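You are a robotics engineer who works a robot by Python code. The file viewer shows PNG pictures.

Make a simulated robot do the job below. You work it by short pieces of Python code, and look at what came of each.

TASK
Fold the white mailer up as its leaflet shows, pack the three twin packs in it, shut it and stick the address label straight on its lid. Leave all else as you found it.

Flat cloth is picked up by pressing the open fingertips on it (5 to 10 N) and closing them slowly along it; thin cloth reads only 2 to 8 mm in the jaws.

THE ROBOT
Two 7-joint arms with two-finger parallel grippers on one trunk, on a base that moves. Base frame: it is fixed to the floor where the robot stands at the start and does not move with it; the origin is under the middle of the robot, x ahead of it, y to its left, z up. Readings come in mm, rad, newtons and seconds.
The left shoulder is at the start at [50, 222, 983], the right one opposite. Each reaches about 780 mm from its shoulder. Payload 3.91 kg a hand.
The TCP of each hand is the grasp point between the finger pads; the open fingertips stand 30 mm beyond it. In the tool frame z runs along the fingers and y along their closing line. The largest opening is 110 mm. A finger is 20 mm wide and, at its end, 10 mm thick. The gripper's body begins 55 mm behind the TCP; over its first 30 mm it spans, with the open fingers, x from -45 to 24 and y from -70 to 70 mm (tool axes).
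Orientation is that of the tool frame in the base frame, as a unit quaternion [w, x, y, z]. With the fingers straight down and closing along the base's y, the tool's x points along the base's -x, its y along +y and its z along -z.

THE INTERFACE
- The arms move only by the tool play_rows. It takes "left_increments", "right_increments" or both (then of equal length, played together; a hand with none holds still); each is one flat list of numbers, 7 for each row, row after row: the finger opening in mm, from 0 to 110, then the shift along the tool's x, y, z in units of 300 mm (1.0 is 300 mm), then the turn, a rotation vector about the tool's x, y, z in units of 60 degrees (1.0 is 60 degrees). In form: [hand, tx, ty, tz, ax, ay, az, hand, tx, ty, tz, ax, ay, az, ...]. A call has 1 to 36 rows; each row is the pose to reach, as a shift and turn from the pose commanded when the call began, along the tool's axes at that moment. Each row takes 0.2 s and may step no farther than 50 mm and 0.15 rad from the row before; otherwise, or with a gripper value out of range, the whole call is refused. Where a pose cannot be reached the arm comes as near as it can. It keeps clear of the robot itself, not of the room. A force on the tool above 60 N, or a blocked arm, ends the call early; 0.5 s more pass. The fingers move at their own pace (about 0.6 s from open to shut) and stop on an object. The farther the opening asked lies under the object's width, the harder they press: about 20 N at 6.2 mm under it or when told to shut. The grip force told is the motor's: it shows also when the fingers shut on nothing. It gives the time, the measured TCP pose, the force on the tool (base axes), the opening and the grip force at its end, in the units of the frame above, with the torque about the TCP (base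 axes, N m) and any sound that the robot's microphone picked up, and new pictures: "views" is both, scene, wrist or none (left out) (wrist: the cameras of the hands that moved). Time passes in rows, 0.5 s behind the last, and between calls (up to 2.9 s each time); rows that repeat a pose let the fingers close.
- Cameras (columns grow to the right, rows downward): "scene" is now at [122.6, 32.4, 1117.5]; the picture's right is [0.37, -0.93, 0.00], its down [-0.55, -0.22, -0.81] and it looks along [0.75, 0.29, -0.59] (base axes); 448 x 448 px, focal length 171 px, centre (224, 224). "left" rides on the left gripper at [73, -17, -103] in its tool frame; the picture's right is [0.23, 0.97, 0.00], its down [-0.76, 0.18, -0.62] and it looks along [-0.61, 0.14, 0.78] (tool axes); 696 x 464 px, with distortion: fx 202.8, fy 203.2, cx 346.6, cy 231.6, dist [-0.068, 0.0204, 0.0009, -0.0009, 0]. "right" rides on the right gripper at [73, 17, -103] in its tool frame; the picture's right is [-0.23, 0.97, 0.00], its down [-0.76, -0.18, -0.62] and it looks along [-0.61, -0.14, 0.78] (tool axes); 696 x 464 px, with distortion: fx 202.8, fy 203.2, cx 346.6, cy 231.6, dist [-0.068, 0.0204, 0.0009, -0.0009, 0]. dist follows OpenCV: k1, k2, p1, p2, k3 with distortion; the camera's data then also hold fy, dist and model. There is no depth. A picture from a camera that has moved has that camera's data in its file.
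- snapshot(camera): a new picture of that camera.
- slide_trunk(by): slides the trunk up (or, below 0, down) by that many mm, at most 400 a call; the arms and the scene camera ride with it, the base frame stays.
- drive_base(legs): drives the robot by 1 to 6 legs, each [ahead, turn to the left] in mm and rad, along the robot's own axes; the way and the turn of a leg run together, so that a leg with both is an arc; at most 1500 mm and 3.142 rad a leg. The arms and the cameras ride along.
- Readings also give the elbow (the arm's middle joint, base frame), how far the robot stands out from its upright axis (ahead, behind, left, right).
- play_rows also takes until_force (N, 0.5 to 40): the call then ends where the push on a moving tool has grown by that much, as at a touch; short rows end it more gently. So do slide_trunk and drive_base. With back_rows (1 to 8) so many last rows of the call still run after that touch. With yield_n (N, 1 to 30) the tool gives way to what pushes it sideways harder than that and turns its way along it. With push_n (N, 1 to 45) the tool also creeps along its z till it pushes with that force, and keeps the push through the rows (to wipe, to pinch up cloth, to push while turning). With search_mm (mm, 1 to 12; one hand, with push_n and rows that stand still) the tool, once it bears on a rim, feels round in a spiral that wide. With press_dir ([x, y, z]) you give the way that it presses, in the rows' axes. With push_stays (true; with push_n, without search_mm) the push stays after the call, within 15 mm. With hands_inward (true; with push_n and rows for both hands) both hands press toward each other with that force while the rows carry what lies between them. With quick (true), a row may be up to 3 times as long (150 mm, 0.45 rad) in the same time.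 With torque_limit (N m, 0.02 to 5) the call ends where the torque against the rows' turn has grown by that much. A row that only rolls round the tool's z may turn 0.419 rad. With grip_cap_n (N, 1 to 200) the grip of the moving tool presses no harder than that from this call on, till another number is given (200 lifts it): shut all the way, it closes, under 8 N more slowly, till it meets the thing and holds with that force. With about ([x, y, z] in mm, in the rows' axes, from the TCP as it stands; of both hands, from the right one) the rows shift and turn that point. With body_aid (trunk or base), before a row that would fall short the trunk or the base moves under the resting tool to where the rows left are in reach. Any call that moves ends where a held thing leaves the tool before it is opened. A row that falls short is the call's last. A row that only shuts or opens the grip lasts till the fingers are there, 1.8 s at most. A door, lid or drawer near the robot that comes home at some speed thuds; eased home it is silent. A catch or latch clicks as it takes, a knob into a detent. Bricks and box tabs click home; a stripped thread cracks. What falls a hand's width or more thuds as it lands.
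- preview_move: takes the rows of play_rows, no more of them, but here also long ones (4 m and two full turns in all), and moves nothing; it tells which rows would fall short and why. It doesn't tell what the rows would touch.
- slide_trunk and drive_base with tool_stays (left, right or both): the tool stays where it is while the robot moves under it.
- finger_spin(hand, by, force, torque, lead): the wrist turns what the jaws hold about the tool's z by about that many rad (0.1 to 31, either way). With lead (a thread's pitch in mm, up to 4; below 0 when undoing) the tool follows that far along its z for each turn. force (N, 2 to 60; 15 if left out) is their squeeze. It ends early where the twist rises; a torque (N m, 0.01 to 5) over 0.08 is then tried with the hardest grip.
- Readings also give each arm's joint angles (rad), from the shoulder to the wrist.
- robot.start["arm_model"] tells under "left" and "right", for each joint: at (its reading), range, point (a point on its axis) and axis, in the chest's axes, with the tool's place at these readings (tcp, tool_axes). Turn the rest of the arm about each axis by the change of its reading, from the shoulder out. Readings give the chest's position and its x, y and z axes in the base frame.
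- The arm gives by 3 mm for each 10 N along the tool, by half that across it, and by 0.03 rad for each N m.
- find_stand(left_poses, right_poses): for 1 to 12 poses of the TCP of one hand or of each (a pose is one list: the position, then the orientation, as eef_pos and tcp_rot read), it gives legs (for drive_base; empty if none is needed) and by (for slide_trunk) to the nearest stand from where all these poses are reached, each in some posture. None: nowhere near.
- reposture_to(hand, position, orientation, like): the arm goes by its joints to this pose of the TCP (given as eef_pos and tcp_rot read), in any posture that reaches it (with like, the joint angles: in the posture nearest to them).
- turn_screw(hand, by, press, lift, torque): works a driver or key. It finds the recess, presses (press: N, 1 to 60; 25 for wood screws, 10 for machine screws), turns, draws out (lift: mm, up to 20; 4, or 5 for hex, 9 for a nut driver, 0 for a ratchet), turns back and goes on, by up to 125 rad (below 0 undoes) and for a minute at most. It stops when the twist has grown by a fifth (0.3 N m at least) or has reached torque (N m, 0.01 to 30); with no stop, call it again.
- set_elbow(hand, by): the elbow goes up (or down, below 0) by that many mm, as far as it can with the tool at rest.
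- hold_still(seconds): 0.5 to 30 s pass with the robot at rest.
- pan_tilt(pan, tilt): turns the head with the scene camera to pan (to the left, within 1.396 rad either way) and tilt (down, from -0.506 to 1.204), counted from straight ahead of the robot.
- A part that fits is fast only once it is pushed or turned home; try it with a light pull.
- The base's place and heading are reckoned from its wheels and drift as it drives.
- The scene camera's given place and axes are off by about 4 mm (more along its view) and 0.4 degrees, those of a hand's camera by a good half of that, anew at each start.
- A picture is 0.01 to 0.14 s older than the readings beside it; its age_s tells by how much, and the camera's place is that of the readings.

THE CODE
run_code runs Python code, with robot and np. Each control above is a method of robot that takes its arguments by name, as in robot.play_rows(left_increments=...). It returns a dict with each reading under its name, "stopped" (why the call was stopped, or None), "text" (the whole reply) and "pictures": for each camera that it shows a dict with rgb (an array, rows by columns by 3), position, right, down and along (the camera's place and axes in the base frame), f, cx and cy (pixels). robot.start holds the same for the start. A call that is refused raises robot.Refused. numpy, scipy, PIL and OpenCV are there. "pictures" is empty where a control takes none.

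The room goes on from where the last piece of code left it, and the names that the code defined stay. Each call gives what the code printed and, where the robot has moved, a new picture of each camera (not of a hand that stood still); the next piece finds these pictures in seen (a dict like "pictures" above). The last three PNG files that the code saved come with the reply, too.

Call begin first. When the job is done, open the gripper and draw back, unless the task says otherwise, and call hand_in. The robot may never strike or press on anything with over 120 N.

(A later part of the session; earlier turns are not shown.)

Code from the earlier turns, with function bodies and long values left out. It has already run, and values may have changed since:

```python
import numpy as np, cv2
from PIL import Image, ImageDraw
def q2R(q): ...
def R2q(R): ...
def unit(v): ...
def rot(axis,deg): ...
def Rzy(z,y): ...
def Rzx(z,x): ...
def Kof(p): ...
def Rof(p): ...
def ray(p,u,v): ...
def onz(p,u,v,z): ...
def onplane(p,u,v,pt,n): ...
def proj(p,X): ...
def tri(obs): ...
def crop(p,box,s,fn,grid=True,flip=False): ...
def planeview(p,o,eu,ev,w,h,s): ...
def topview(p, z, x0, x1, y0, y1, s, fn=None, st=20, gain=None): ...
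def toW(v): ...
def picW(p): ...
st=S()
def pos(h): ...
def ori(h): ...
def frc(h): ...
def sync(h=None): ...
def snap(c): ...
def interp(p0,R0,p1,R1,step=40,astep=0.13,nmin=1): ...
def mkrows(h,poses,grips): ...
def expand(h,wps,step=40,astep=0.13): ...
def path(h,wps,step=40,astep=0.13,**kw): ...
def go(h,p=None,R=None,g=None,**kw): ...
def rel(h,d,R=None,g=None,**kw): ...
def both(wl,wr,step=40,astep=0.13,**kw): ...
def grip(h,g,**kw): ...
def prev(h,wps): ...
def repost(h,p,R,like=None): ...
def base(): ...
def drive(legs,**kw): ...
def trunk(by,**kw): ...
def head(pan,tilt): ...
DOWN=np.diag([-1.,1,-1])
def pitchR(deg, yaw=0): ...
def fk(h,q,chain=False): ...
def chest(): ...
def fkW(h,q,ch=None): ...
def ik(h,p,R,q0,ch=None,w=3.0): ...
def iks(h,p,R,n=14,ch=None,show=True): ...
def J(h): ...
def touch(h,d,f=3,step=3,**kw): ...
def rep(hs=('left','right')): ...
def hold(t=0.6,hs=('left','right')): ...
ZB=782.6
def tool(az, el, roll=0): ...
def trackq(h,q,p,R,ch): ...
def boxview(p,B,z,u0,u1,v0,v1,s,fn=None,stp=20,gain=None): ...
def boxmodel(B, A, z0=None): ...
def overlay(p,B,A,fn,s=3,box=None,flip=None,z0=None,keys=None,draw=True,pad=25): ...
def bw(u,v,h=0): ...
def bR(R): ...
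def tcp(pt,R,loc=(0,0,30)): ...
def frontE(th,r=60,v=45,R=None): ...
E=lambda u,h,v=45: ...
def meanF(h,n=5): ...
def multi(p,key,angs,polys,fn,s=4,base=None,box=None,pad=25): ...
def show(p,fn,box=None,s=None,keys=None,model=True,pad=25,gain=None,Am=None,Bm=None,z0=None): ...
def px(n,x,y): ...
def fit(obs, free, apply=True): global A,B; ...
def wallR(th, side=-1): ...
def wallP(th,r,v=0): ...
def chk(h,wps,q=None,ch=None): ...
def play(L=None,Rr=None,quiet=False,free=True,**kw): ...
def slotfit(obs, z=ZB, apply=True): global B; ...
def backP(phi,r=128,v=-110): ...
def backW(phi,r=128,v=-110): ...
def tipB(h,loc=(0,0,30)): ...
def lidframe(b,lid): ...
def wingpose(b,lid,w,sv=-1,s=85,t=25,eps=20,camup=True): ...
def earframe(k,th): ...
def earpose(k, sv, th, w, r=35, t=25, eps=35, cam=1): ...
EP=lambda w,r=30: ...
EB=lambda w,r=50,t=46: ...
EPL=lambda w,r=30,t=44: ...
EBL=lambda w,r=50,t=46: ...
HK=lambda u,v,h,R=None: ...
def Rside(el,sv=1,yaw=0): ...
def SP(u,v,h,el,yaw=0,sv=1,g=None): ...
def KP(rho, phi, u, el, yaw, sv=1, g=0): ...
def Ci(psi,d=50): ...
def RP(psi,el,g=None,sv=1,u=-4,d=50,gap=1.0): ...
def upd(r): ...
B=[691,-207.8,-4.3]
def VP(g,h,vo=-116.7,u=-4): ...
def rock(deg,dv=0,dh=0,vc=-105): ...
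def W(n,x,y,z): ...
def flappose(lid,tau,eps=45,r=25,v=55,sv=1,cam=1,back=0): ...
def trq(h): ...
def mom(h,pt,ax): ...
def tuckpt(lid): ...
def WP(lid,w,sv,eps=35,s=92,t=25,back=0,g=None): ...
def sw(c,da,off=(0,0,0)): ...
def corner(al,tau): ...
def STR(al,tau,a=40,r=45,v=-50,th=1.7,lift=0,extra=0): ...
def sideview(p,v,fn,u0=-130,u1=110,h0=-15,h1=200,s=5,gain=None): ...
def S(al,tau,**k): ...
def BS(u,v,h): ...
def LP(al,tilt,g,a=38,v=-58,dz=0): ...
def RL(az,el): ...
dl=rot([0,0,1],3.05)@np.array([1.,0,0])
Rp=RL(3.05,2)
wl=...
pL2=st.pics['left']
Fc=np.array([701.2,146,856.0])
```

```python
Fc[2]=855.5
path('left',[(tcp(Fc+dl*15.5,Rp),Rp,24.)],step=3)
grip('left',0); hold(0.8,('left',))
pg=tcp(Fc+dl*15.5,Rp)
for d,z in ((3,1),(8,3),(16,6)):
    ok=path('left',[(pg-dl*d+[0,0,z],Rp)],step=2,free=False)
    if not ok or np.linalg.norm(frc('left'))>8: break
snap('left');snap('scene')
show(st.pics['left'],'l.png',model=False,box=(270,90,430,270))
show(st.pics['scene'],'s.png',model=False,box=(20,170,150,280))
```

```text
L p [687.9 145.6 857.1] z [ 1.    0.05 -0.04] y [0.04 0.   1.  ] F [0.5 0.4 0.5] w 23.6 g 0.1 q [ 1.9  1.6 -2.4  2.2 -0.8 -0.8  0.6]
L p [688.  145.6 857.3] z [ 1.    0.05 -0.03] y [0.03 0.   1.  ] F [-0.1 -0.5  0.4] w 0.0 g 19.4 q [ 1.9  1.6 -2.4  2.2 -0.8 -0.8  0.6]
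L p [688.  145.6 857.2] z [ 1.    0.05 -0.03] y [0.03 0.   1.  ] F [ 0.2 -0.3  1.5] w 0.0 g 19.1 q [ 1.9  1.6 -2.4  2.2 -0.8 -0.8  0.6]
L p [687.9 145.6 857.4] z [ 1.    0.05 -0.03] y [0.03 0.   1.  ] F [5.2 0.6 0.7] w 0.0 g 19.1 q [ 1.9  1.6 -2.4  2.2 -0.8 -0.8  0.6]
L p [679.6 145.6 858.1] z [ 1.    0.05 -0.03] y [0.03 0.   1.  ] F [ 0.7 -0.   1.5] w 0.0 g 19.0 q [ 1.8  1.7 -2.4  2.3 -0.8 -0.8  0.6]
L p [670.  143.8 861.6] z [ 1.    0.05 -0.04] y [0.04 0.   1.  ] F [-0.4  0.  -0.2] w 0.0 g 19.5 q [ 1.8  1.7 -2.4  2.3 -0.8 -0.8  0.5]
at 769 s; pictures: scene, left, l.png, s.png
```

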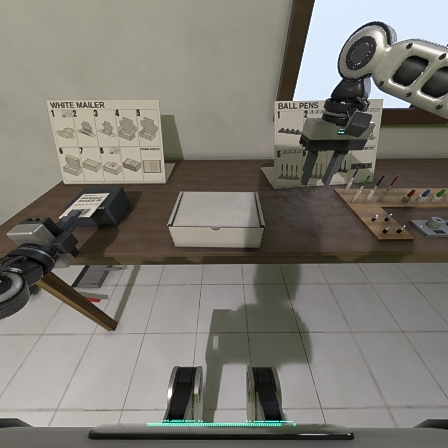

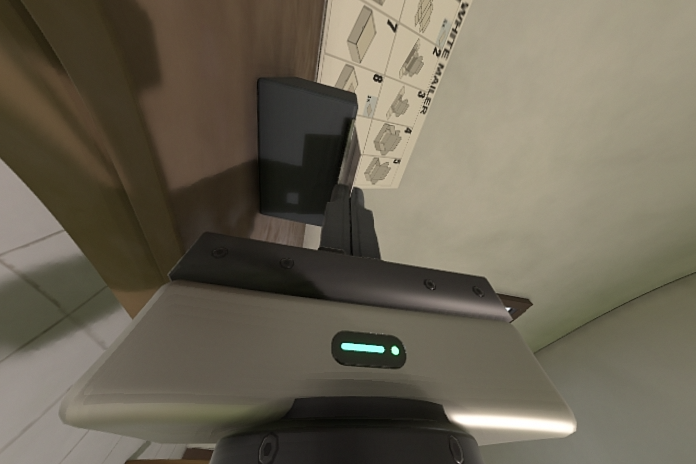

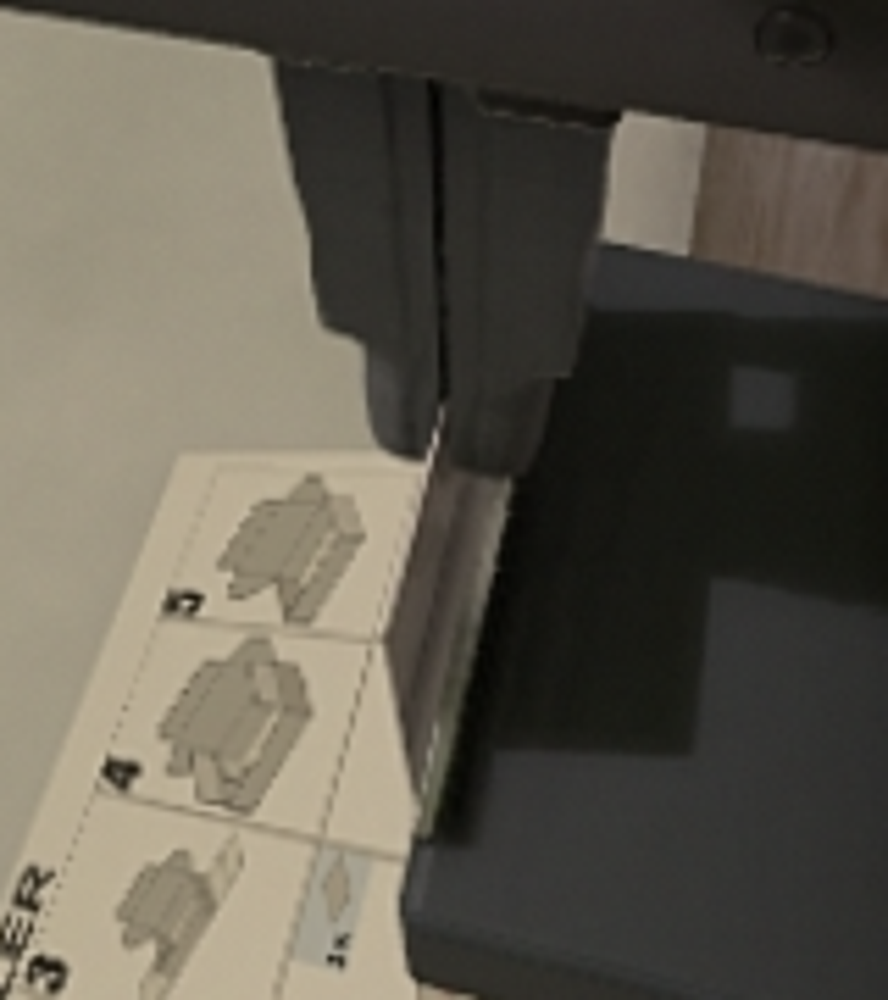

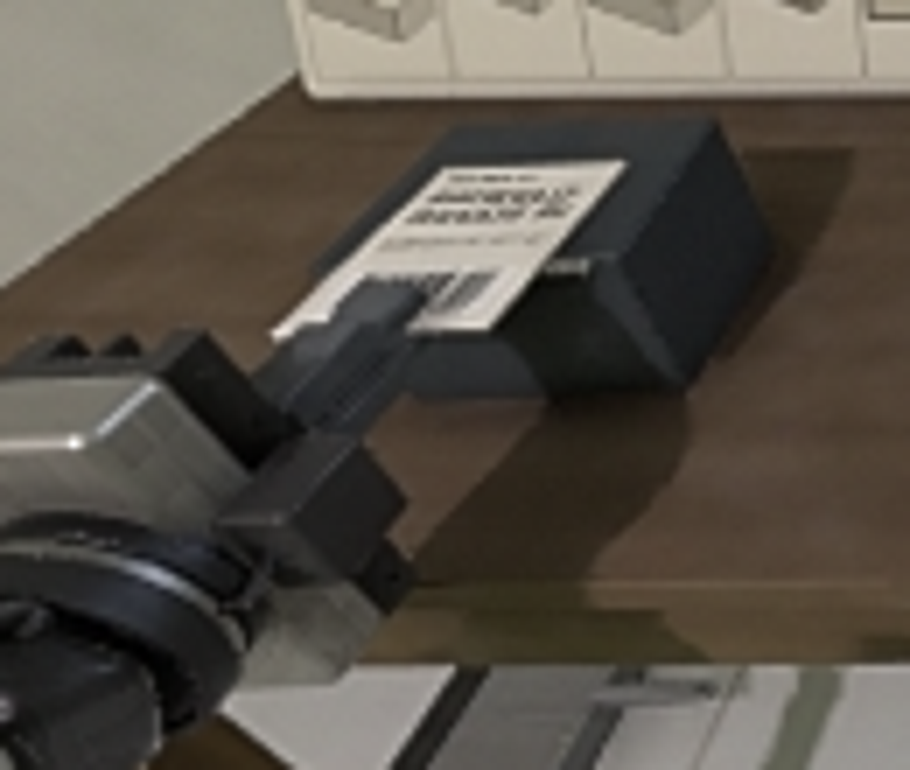

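```python
ok=path('left',[(pg-dl*18+[0,0,25],Rp),(pg+[10,-5,50],Rp)],step=6,free=False)
snap('left');snap('scene')
show(st.pics['left'],'l.png',model=False,box=(270,70,430,270))
show(st.pics['scene'],'s.png',model=False,box=(20,150,150,260))
R0_=RL(0,2)
wl=[([725,90,905],R0_),([730,-10,905],R0_),([720,-120,905],R0_),([670,-215,905],RL(0,4)),([655,-234,900],RL(0,5))]
prev('left',wl+[([655,-234,872],RL(0,10))]); chk('left',wl)
```

```text
L p [697.1 141.6 905.9] z [ 1.    0.05 -0.03] y [0.03 0.   1.  ] F [ 0.5 -0.1 -0.8] w 0.0 g 19.2 q [ 1.9  1.7 -2.2  2.3 -0.5 -0.8  0.3]
every row is in reach
   [725.  90. 905.] [ 0.8  1.5 -1.2  2.3 -0.4 -0.8  0.3] err 0.0 m 0.24 elb [333. 285. 978.] wr [535.  90. 912.]
   [730. -10. 905.] [ 0.5  1.  -0.8  2.3 -0.3 -1.1 -0.2] err 0.0 m 0.19 elb [390. 232. 863.] wr [540. -10. 912.]
   [ 720. -120.  905.] [ 0.3  0.3 -0.7  2.3 -0.6 -1.2 -0.8] err 0.0 m 0.2 elb [394.  69. 741.] wr [ 530. -120.  912.]
   [ 670. -215.  905.] [ 0.3  0.  -0.9  2.2 -0.9 -1.4 -0.8] err 0.0 m 0.25 elb [391. -16. 729.] wr [ 480. -215.  918.]
   [ 655. -234.  900.] [ 0.3 -0.  -1.   2.2 -0.9 -1.4 -0.8] err 0.0 m 0.32 elb [383. -33. 727.] wr [ 466. -234.  917.]
at 771 s; pictures: scene, left, l.png, s.png
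```

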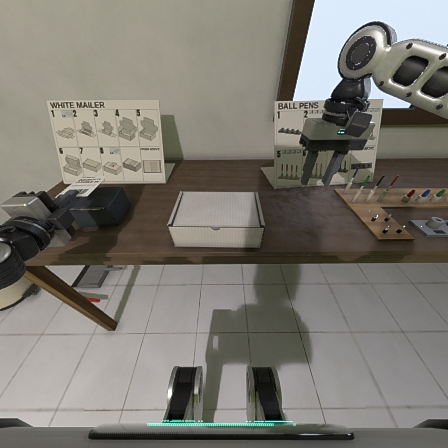

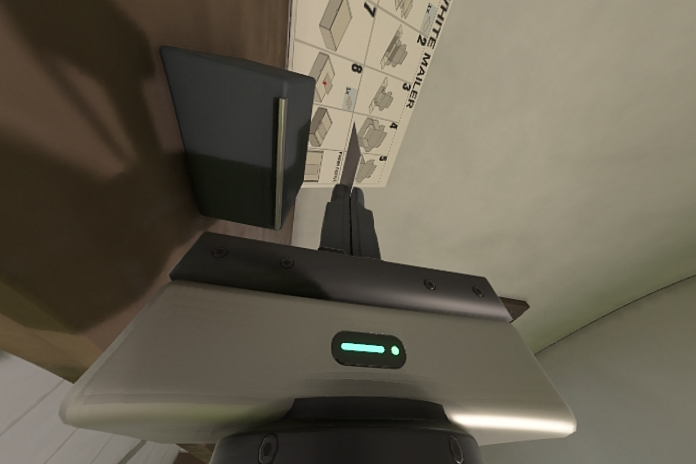

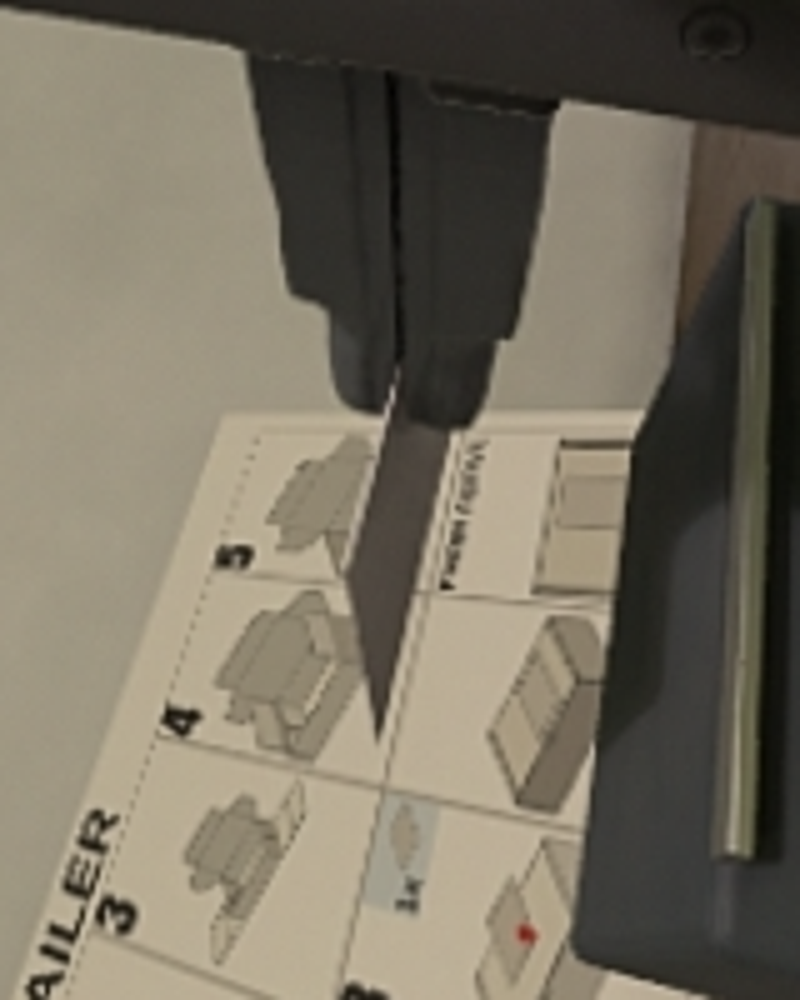

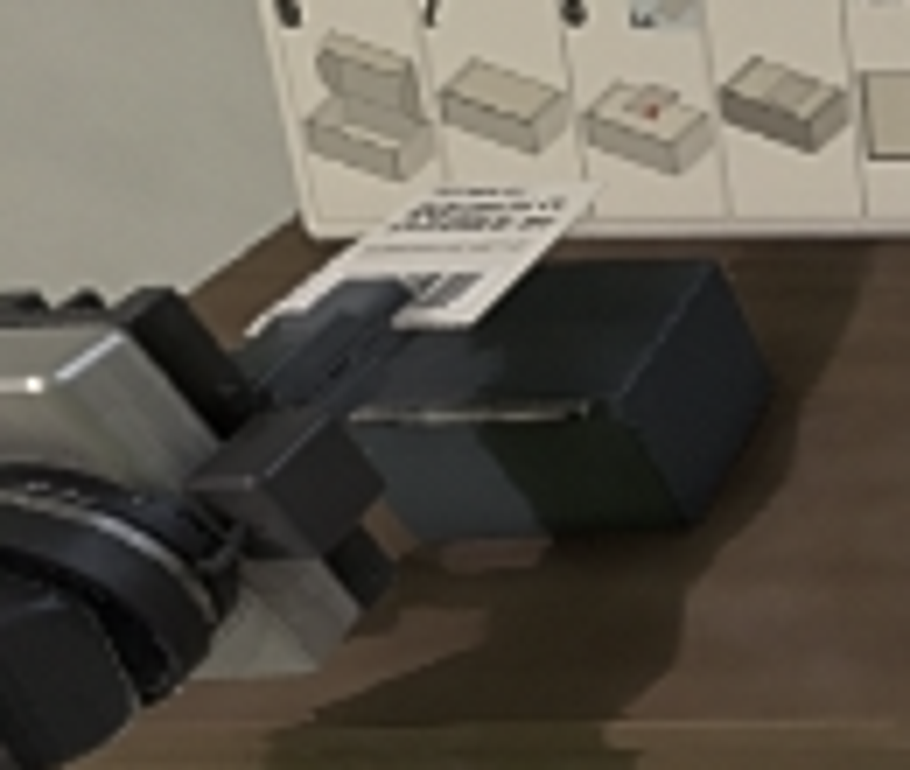

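```python
wl=[([725,90,935],R0_),([730,-10,945],R0_),([720,-120,945],R0_),([665,-200,945],RL(0,3)),([652,-233,935],RL(0,4)),([652,-233,893],RL(0,4))]
prev('left',wl)
ok=path('left',wl,step=18,astep=0.08)
path('right',[([750,-380,975],DOWN,100.),(bw(40,-35,175),DOWN,100.)],step=20)
snap('right');snap('left');snap('scene')
zl=pos('left')[2]-2-4
boxview(st.pics['right'],B,ZB+76,-90,90,-130,130,5,'t.png')
boxview(st.pics['right'],B,zl,-90,90,-130,130,5,'t2.png')
show(st.pics['scene'],'s.png',model=True)
```

```text
every row is in reach
L p [ 651.8 -232.3  894.3] z [ 1.   -0.   -0.06] y [0.06 0.   1.  ] F [-0.4 -1.1 -0.2] w 0.0 g 19.3 q [ 1.8  0.  -2.1  2.2  0.3 -2.   0.7]
R p [ 764.9 -248.7  958. ] z [ 0.  0. -1.] y [0. 1. 0.] F [0.2 1.4 1.6] w 100.2 g 0.1 q [ 1.8  0.1 -1.5  0.9  1.7 -1.8  0.9]
at 780 s; pictures: scene, right, left, t.png, t2.png, s.png
```

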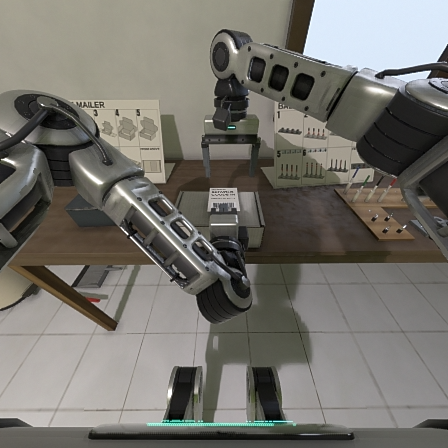

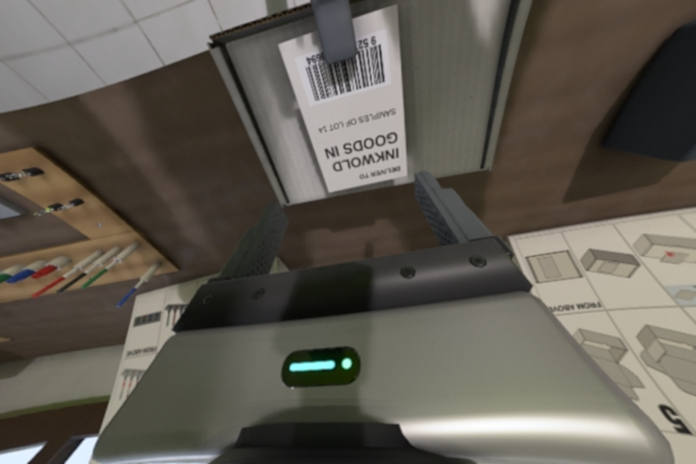

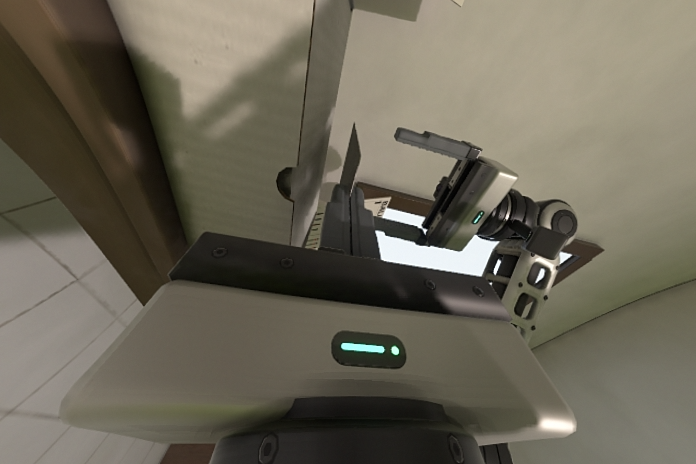

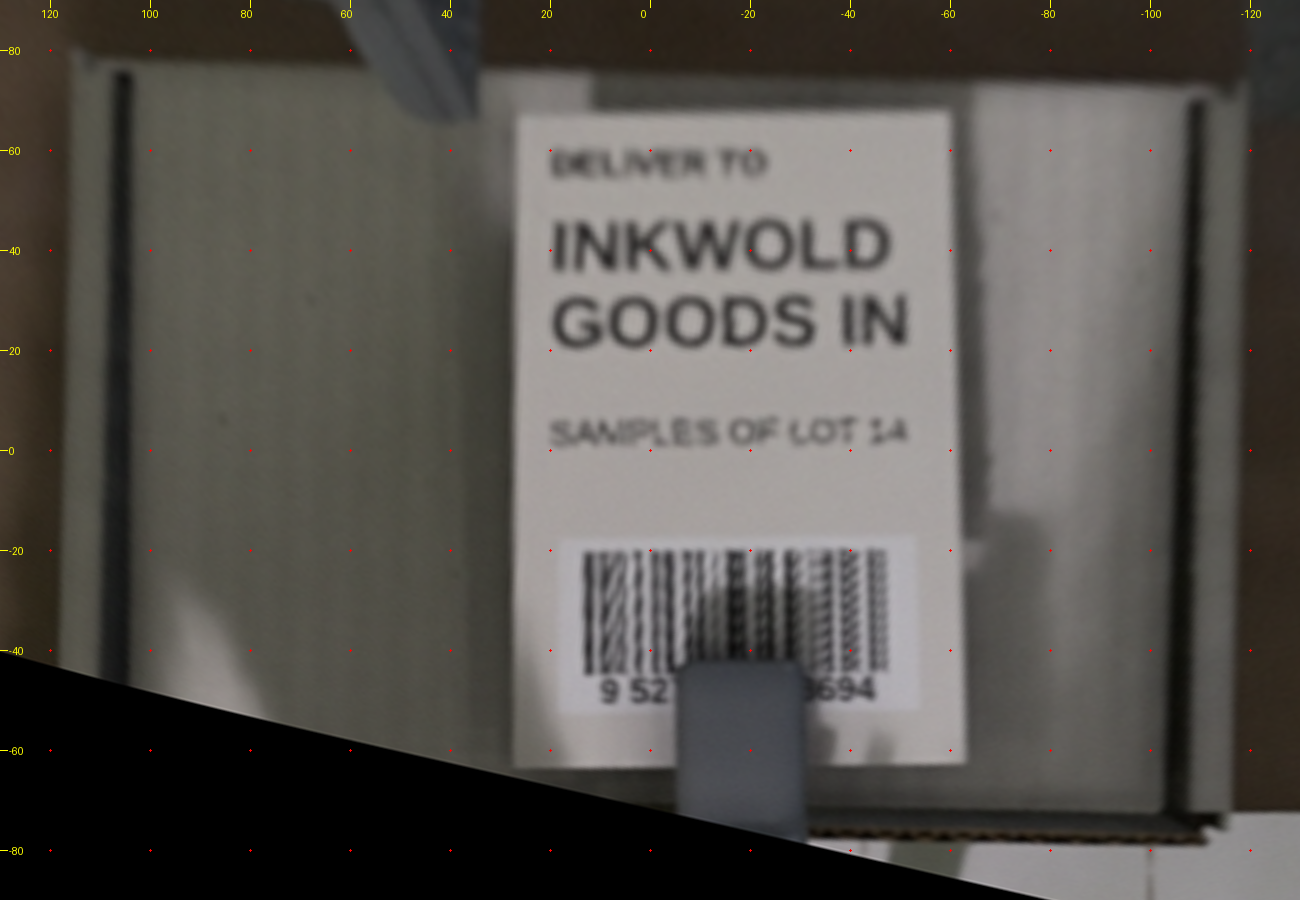

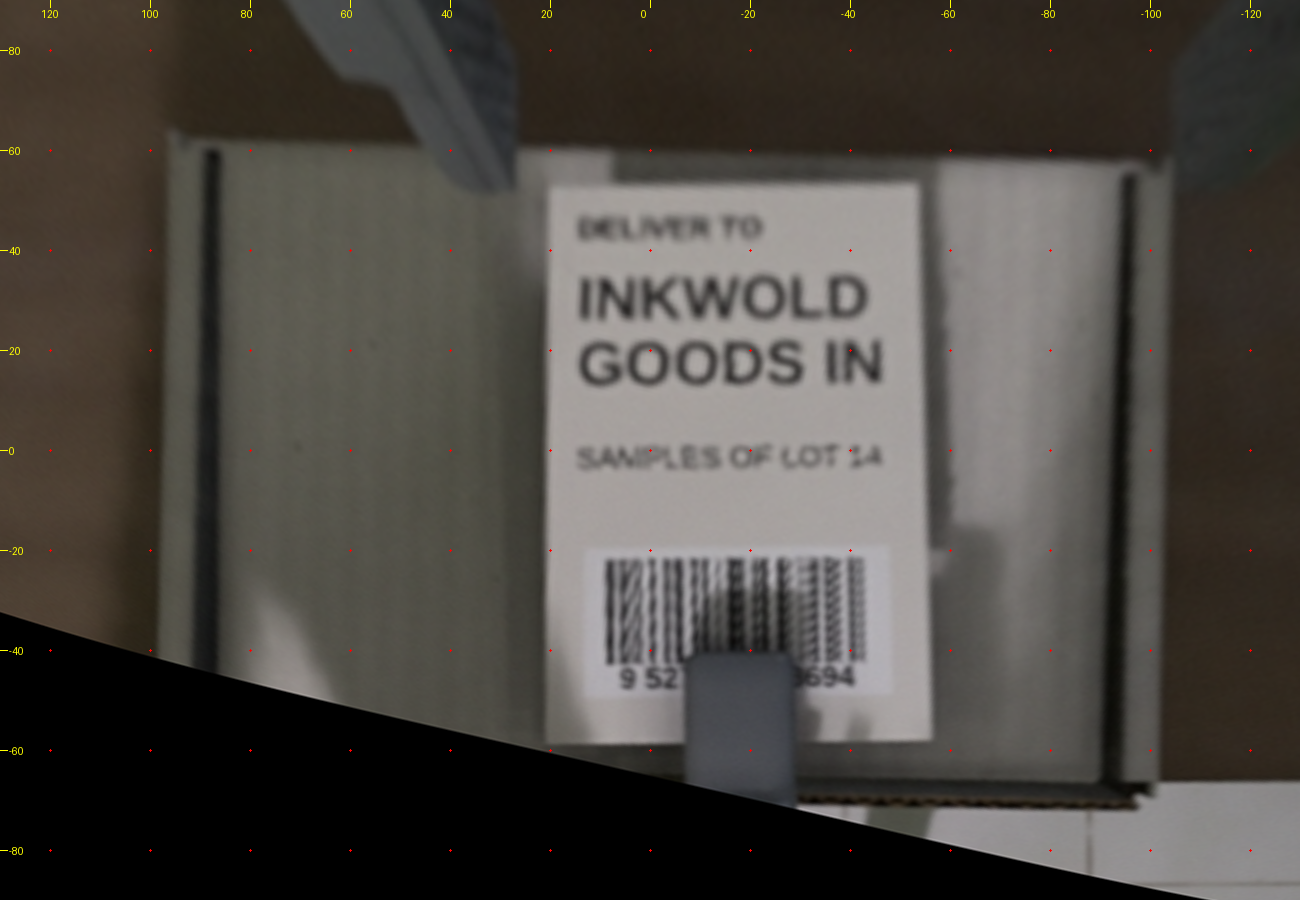

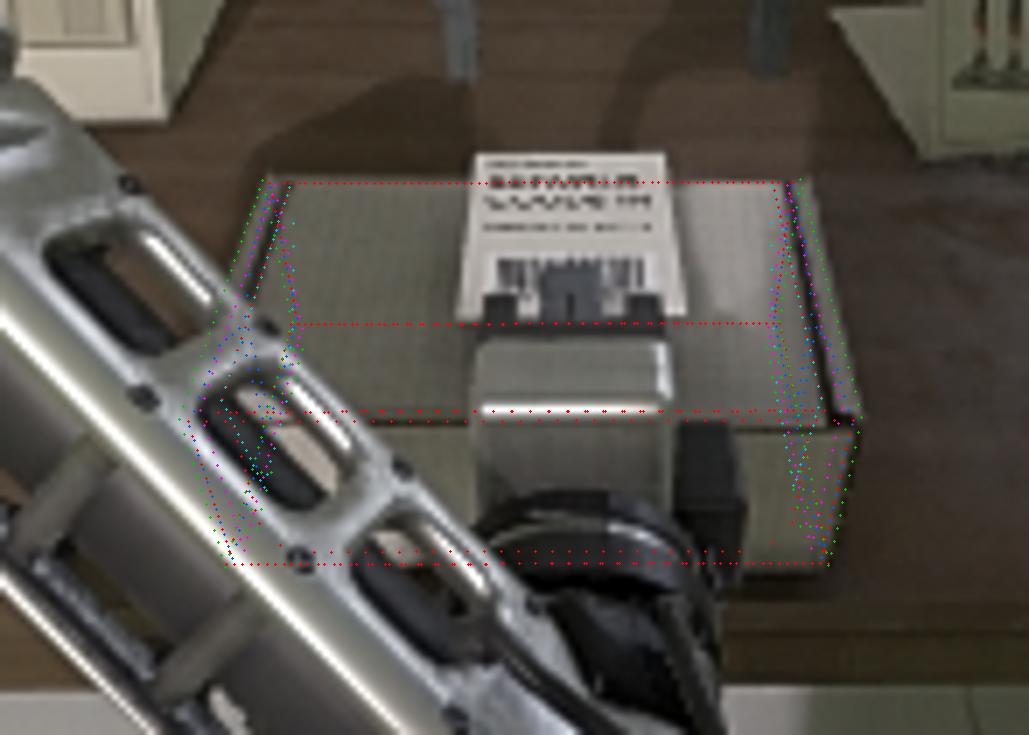

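```python
LC=np.array([725.3,-235.2]); AZ=-1.5
def LAB(H,el=9,g=0.,back=0):
    R=RL(AZ,el); z=R[:,2]; tip=np.array([LC[0]-41*z[0],LC[1]-41*z[1],ZB+H])
    return (tcp(tip,R)-z*back,R,float(g))
ok=path('left',[LAB(104),LAB(98)],step=3,astep=0.02)
hold(0.6)
snap('right');snap('left')
tl=pos('left')+ori('left')[:,2]*30; print('tip h',tl[2]-ZB)
boxview(st.pics['right'],B,ZB+76,-90,90,-130,130,5,'t.png')
def tiltview(p,o,R,fn,s=5):
    # view on the label's own plane; o = fingertip; prints label frame in mm
    a=planeview(p,o+R[:,2]*120+R[:,0]*60,-R[:,0],-R[:,2],120,160,s); im=Image.fromarray(a); d=ImageDraw.Draw(im)
    for i in range(0,121,20):
        for j in range(0,161,20): d.point([(i*s,j*s),(i*s+1,j*s),(i*s-1,j*s),(i*s,j*s+1),(i*s,j*s-1)],fill=(255,0,0))
    im.save(fn)
tiltview(st.pics['right'],tl,ori('left'),'t2.png')
show(st.pics['left'],'l.png',model=False,box=(270,60,410,260))
print(tl,ori('left')[:,2])
```

```text
L p [ 655.4 -232.9  883.5] z [ 0.99 -0.02 -0.16] y [ 0.16 -0.    0.99] F [-0.2 -0.3 -0.6] w 0.0 g 18.9 q [ 1.8  0.  -2.1  2.2  0.3 -1.9  0.7]
L p [ 655.4 -232.9  883.5] z [ 0.99 -0.02 -0.16] y [ 0.16 -0.    0.99] F [-0.6  1.2 -0.2] w 0.0 g 18.9 q [ 1.8  0.  -2.1  2.2  0.3 -1.9  0.7]
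R p [ 764.4 -249.   958. ] z [ 0.  0. -1.] y [0. 1. 0.] F [ 0.1 -0.1  0. ] w 100.2 g 0.0 q [ 1.8  0.1 -1.5  0.9  1.7 -1.8  0.9]
tip h 96.24492906821695
[ 684.98  -233.588  878.845] [ 0.988 -0.024 -0.155]
at 782 s; pictures: scene, left, t.png, t2.png, l.png
```

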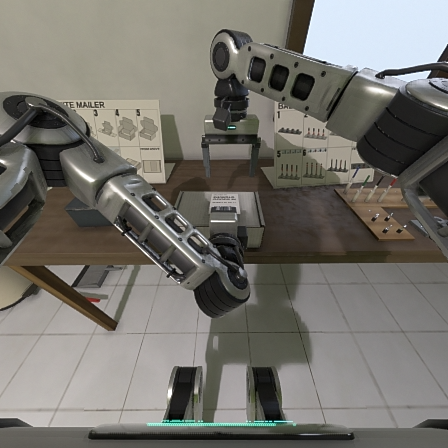

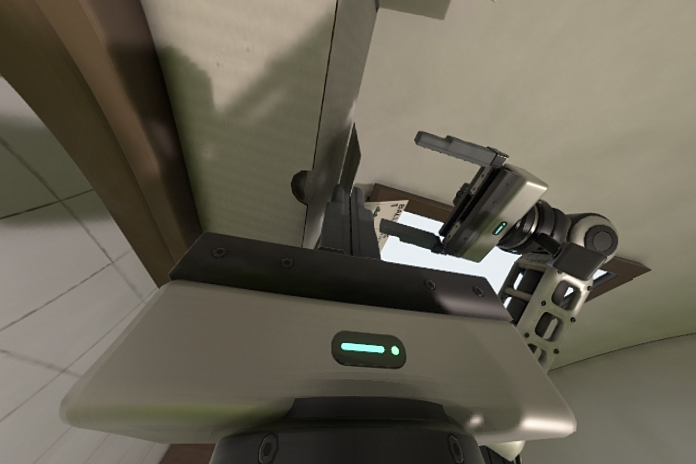

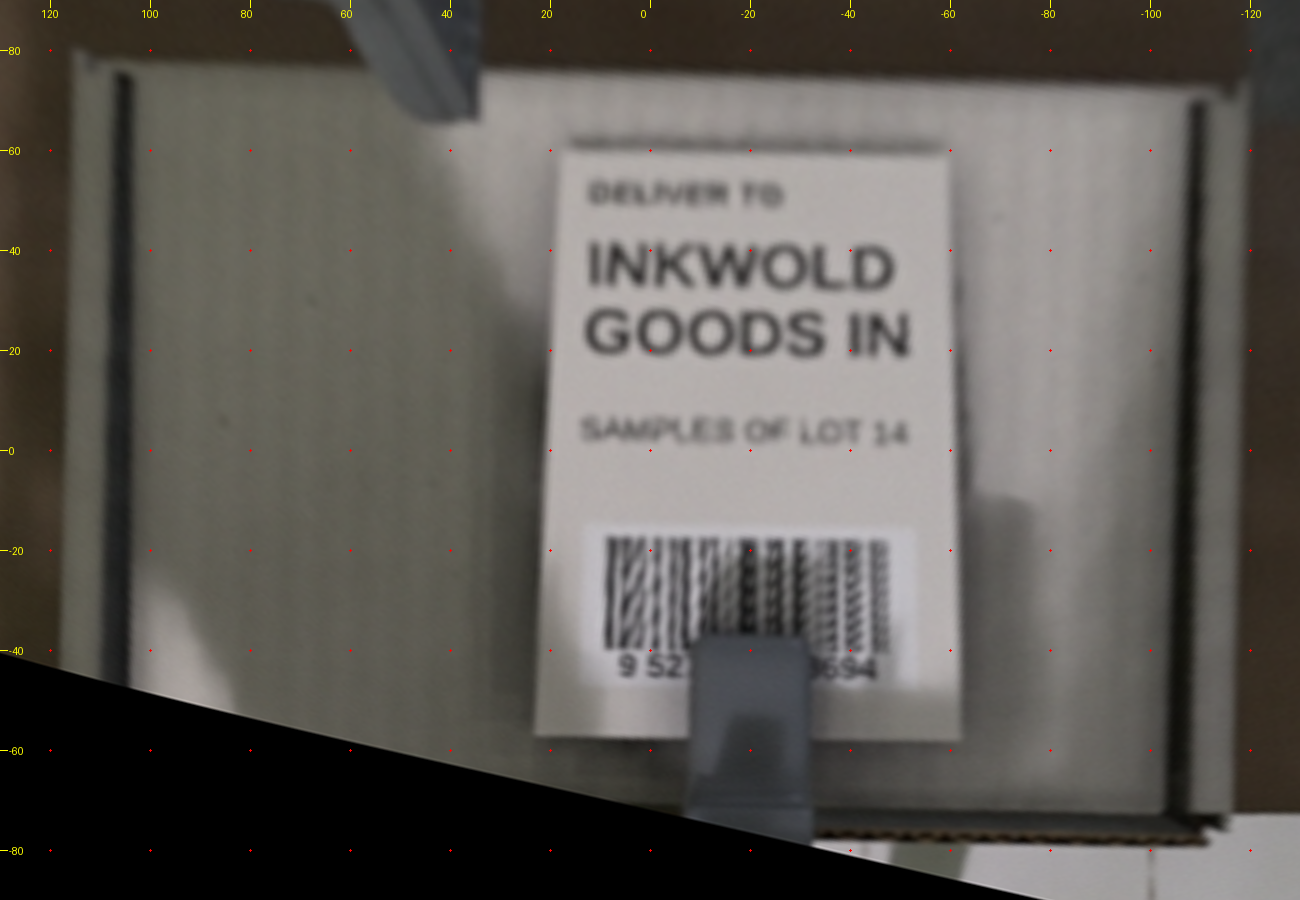

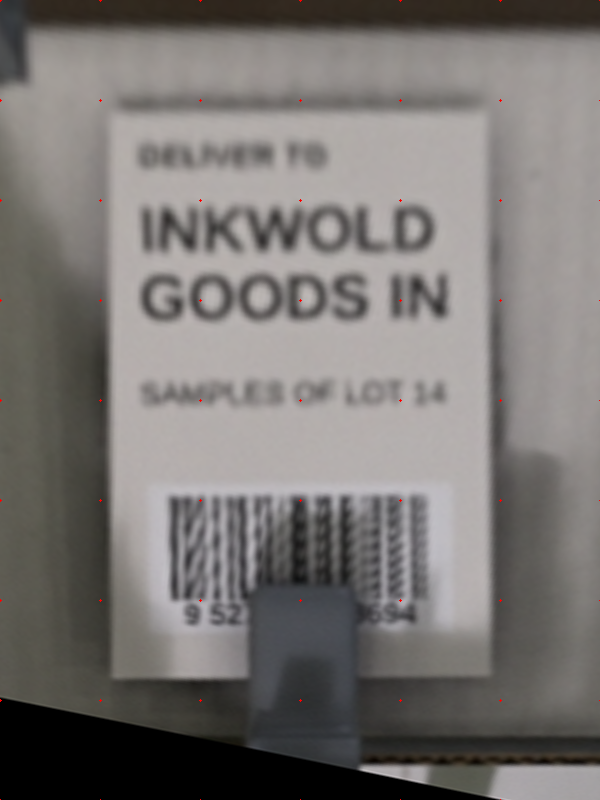

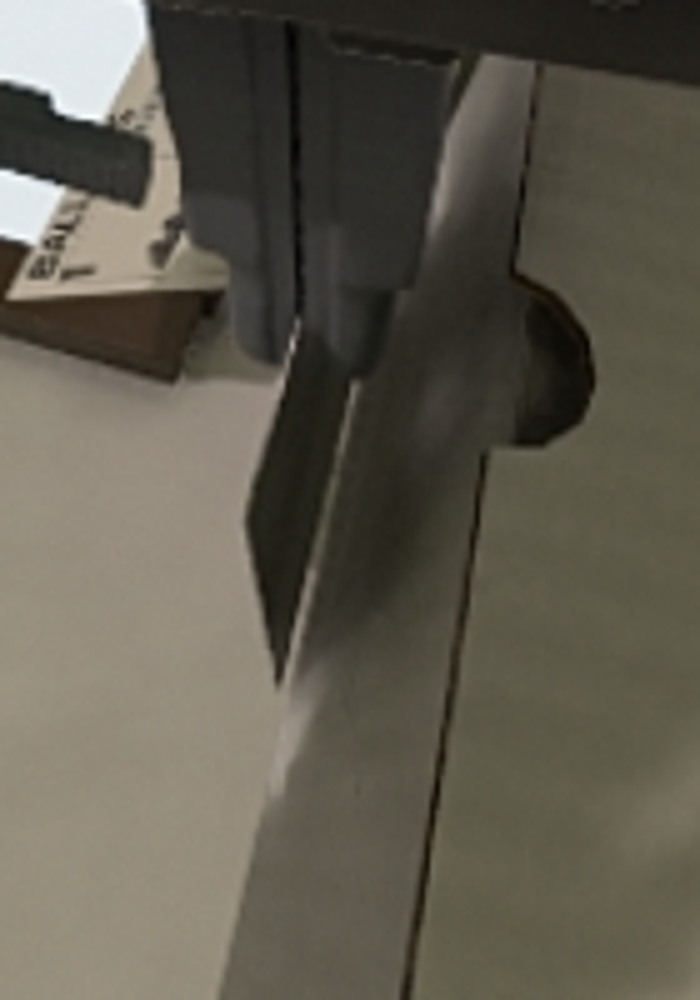

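```python
AZ=-1.85; LC=np.array([725.0,-234.7])
ok=path('left',[LAB(96),LAB(93.6)],step=1,astep=0.01,free=False)
hold(0.6,('left',)); print('tip h',(pos('left')+ori('left')[:,2]*30)[2]-ZB)
B[2]=-1.35; B[0]=725.3
Rb=rot([0,0,1],B[2]); Xb,Yb=Rb[:,0],Rb[:,1]
path('right',[(bw(52,-20,150),bR(DOWN),34.),(bw(52,-20,120),bR(DOWN),34.)],step=10)
snap('right');snap('left')
show(st.pics['left'],'l.png',model=False,box=(270,60,430,260))
boxview(st.pics['right'],B,ZB+76,-90,90,-130,130,5,'t.png')
```

```text
L p [ 656.2 -232.5  881.6] z [ 0.99 -0.03 -0.16] y [ 0.16 -0.    0.99] F [-0.1 -0.5  0.2] w 0.0 g 19.0 q [ 1.8  0.  -2.1  2.2  0.3 -1.9  0.7]
L p [ 656.2 -232.5  881.5] z [ 0.99 -0.03 -0.16] y [ 0.16 -0.    0.99] F [0.3 0.5 0.6] w 0.0 g 18.7 q [ 1.8  0.  -2.1  2.2  0.3 -1.9  0.7]
tip h 94.24769784532305
R p [ 778.  -234.3  902.8] z [ 0.  0. -1.] y [0.03 1.   0.  ] F [-0.5  0.5  0. ] w 34.1 g 0.1 q [ 1.7  0.  -1.6  0.9  1.7 -1.7  0.9]
at 786 s; pictures: scene, right, left, l.png, t.png
```

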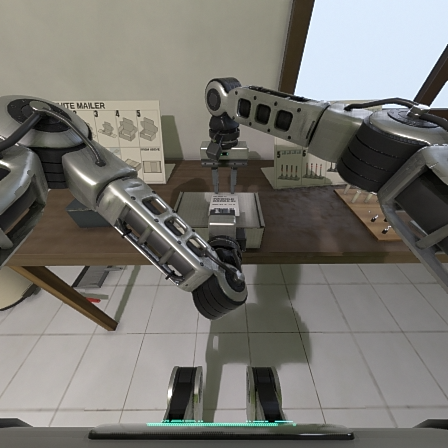

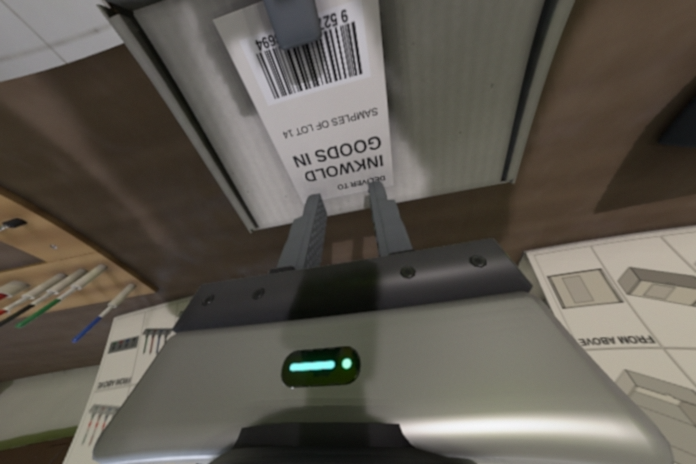

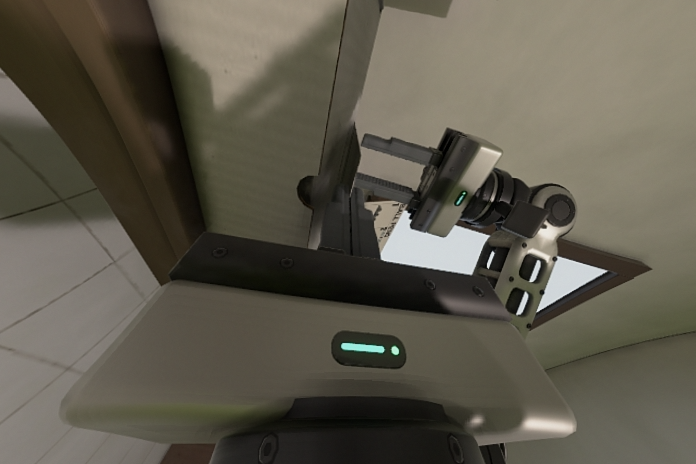

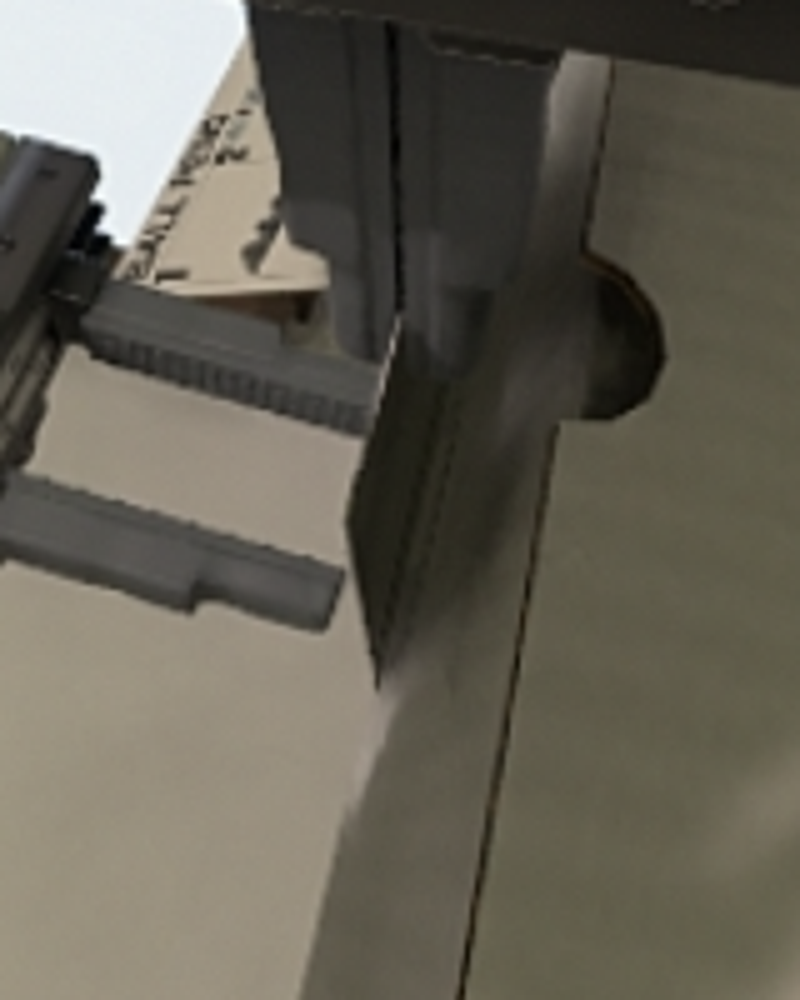

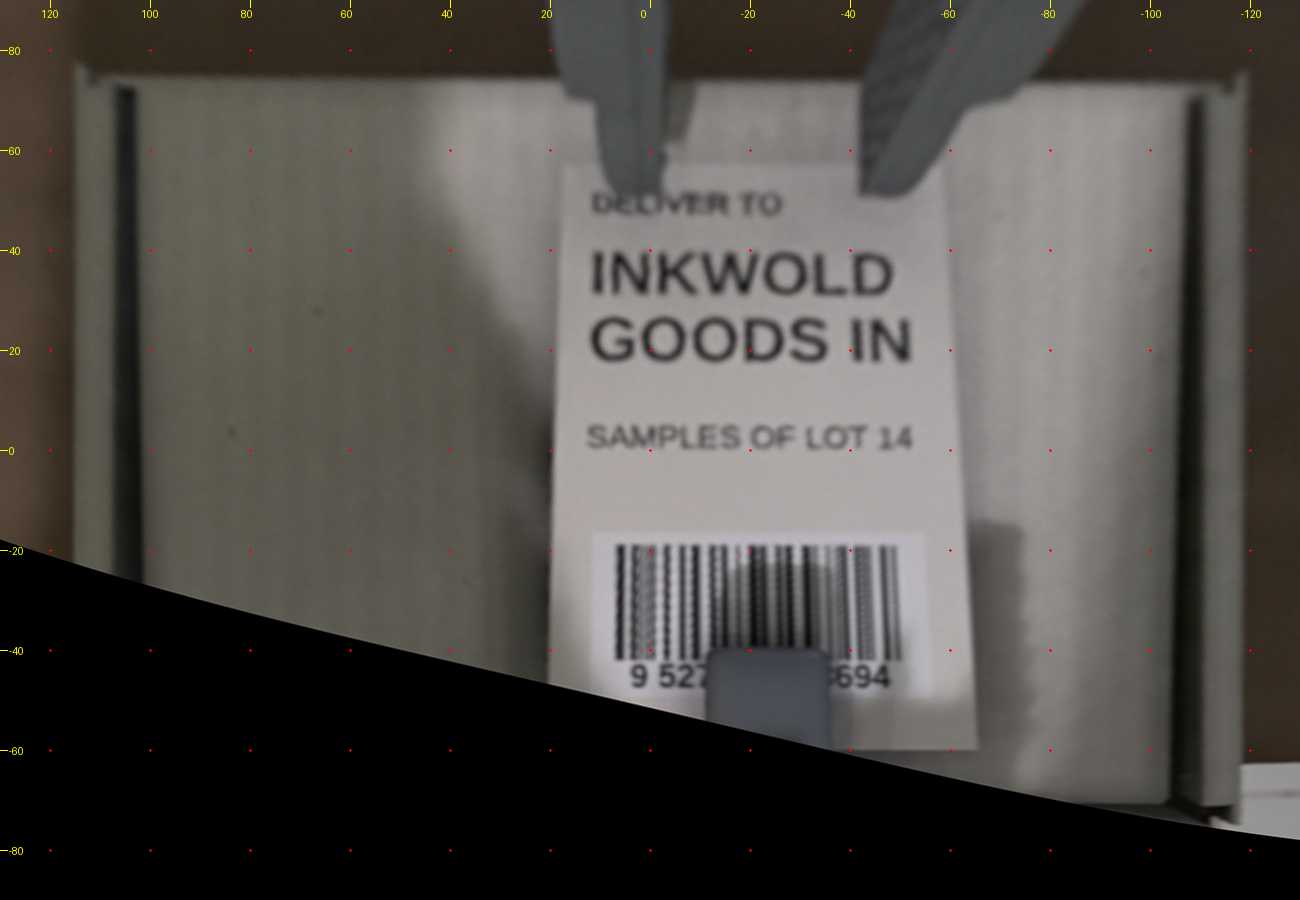

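```python
for h in (112,110,108.5,107,105.5,104):
    path('right',[(bw(51,-20,h),bR(DOWN),34.)],step=1.5,free=False)
    print(h,tipB('right').round(1),'FL',frc('left').round(1))
    if frc('right')[2]>4: break
hold(0.8)
snap('right');snap('left')
show(st.pics['left'],'l.png',model=False,box=(270,60,430,260))
boxview(st.pics['right'],B,ZB+76,-90,90,-130,130,5,'t.png')
```

```text
R p [ 777.  -236.4  894.6] z [-0. -0. -1.] y [ 0.03  1.   -0.  ] F [ 0.1 -0.9  0.6] w 34.1 g 0.0 q [ 1.7  0.  -1.6  0.9  1.7 -1.7  0.9]
112 [ 52.1 -20.7  82. ] FL [-0.5  0.1  0.6]
R p [ 777.2 -234.1  893.6] z [-0.  0. -1.] y [0.03 1.   0.  ] F [0.3 0.9 2.4] w 34.1 g 0.1 q [ 1.7  0.  -1.6  0.9  1.7 -1.7  0.9]
110 [ 52.3 -18.4  81. ] FL [ 0.8 -0.5  0.1]
R p [ 777.  -234.3  893.6] z [ 0.  0. -1.] y [0.03 1.   0.  ] F [3.1 0.4 4.2] w 34.1 g 0.1 q [ 1.7  0.  -1.6  0.9  1.7 -1.7  0.9]
108.5 [ 52.1 -18.6  81. ] FL [-0.8 -1.1 -0.2]
L p [ 655.9 -232.6  881.5] z [ 0.99 -0.03 -0.15] y [ 0.15 -0.01  0.99] F [-1.   0.  -0.1] w 0.0 g 18.8 q [ 1.8  0.  -2.1  2.2  0.3 -1.9  0.7]
R p [ 776.8 -234.2  893.5] z [ 0. -0. -1.] y [ 0.03  1.   -0.  ] F [ 0.7 -0.2  4.5] w 34.1 g 0.0 q [ 1.7  0.  -1.6  0.9  1.7 -1.7  0.9]
at 789 s; pictures: scene, right, l.png, t.png
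```

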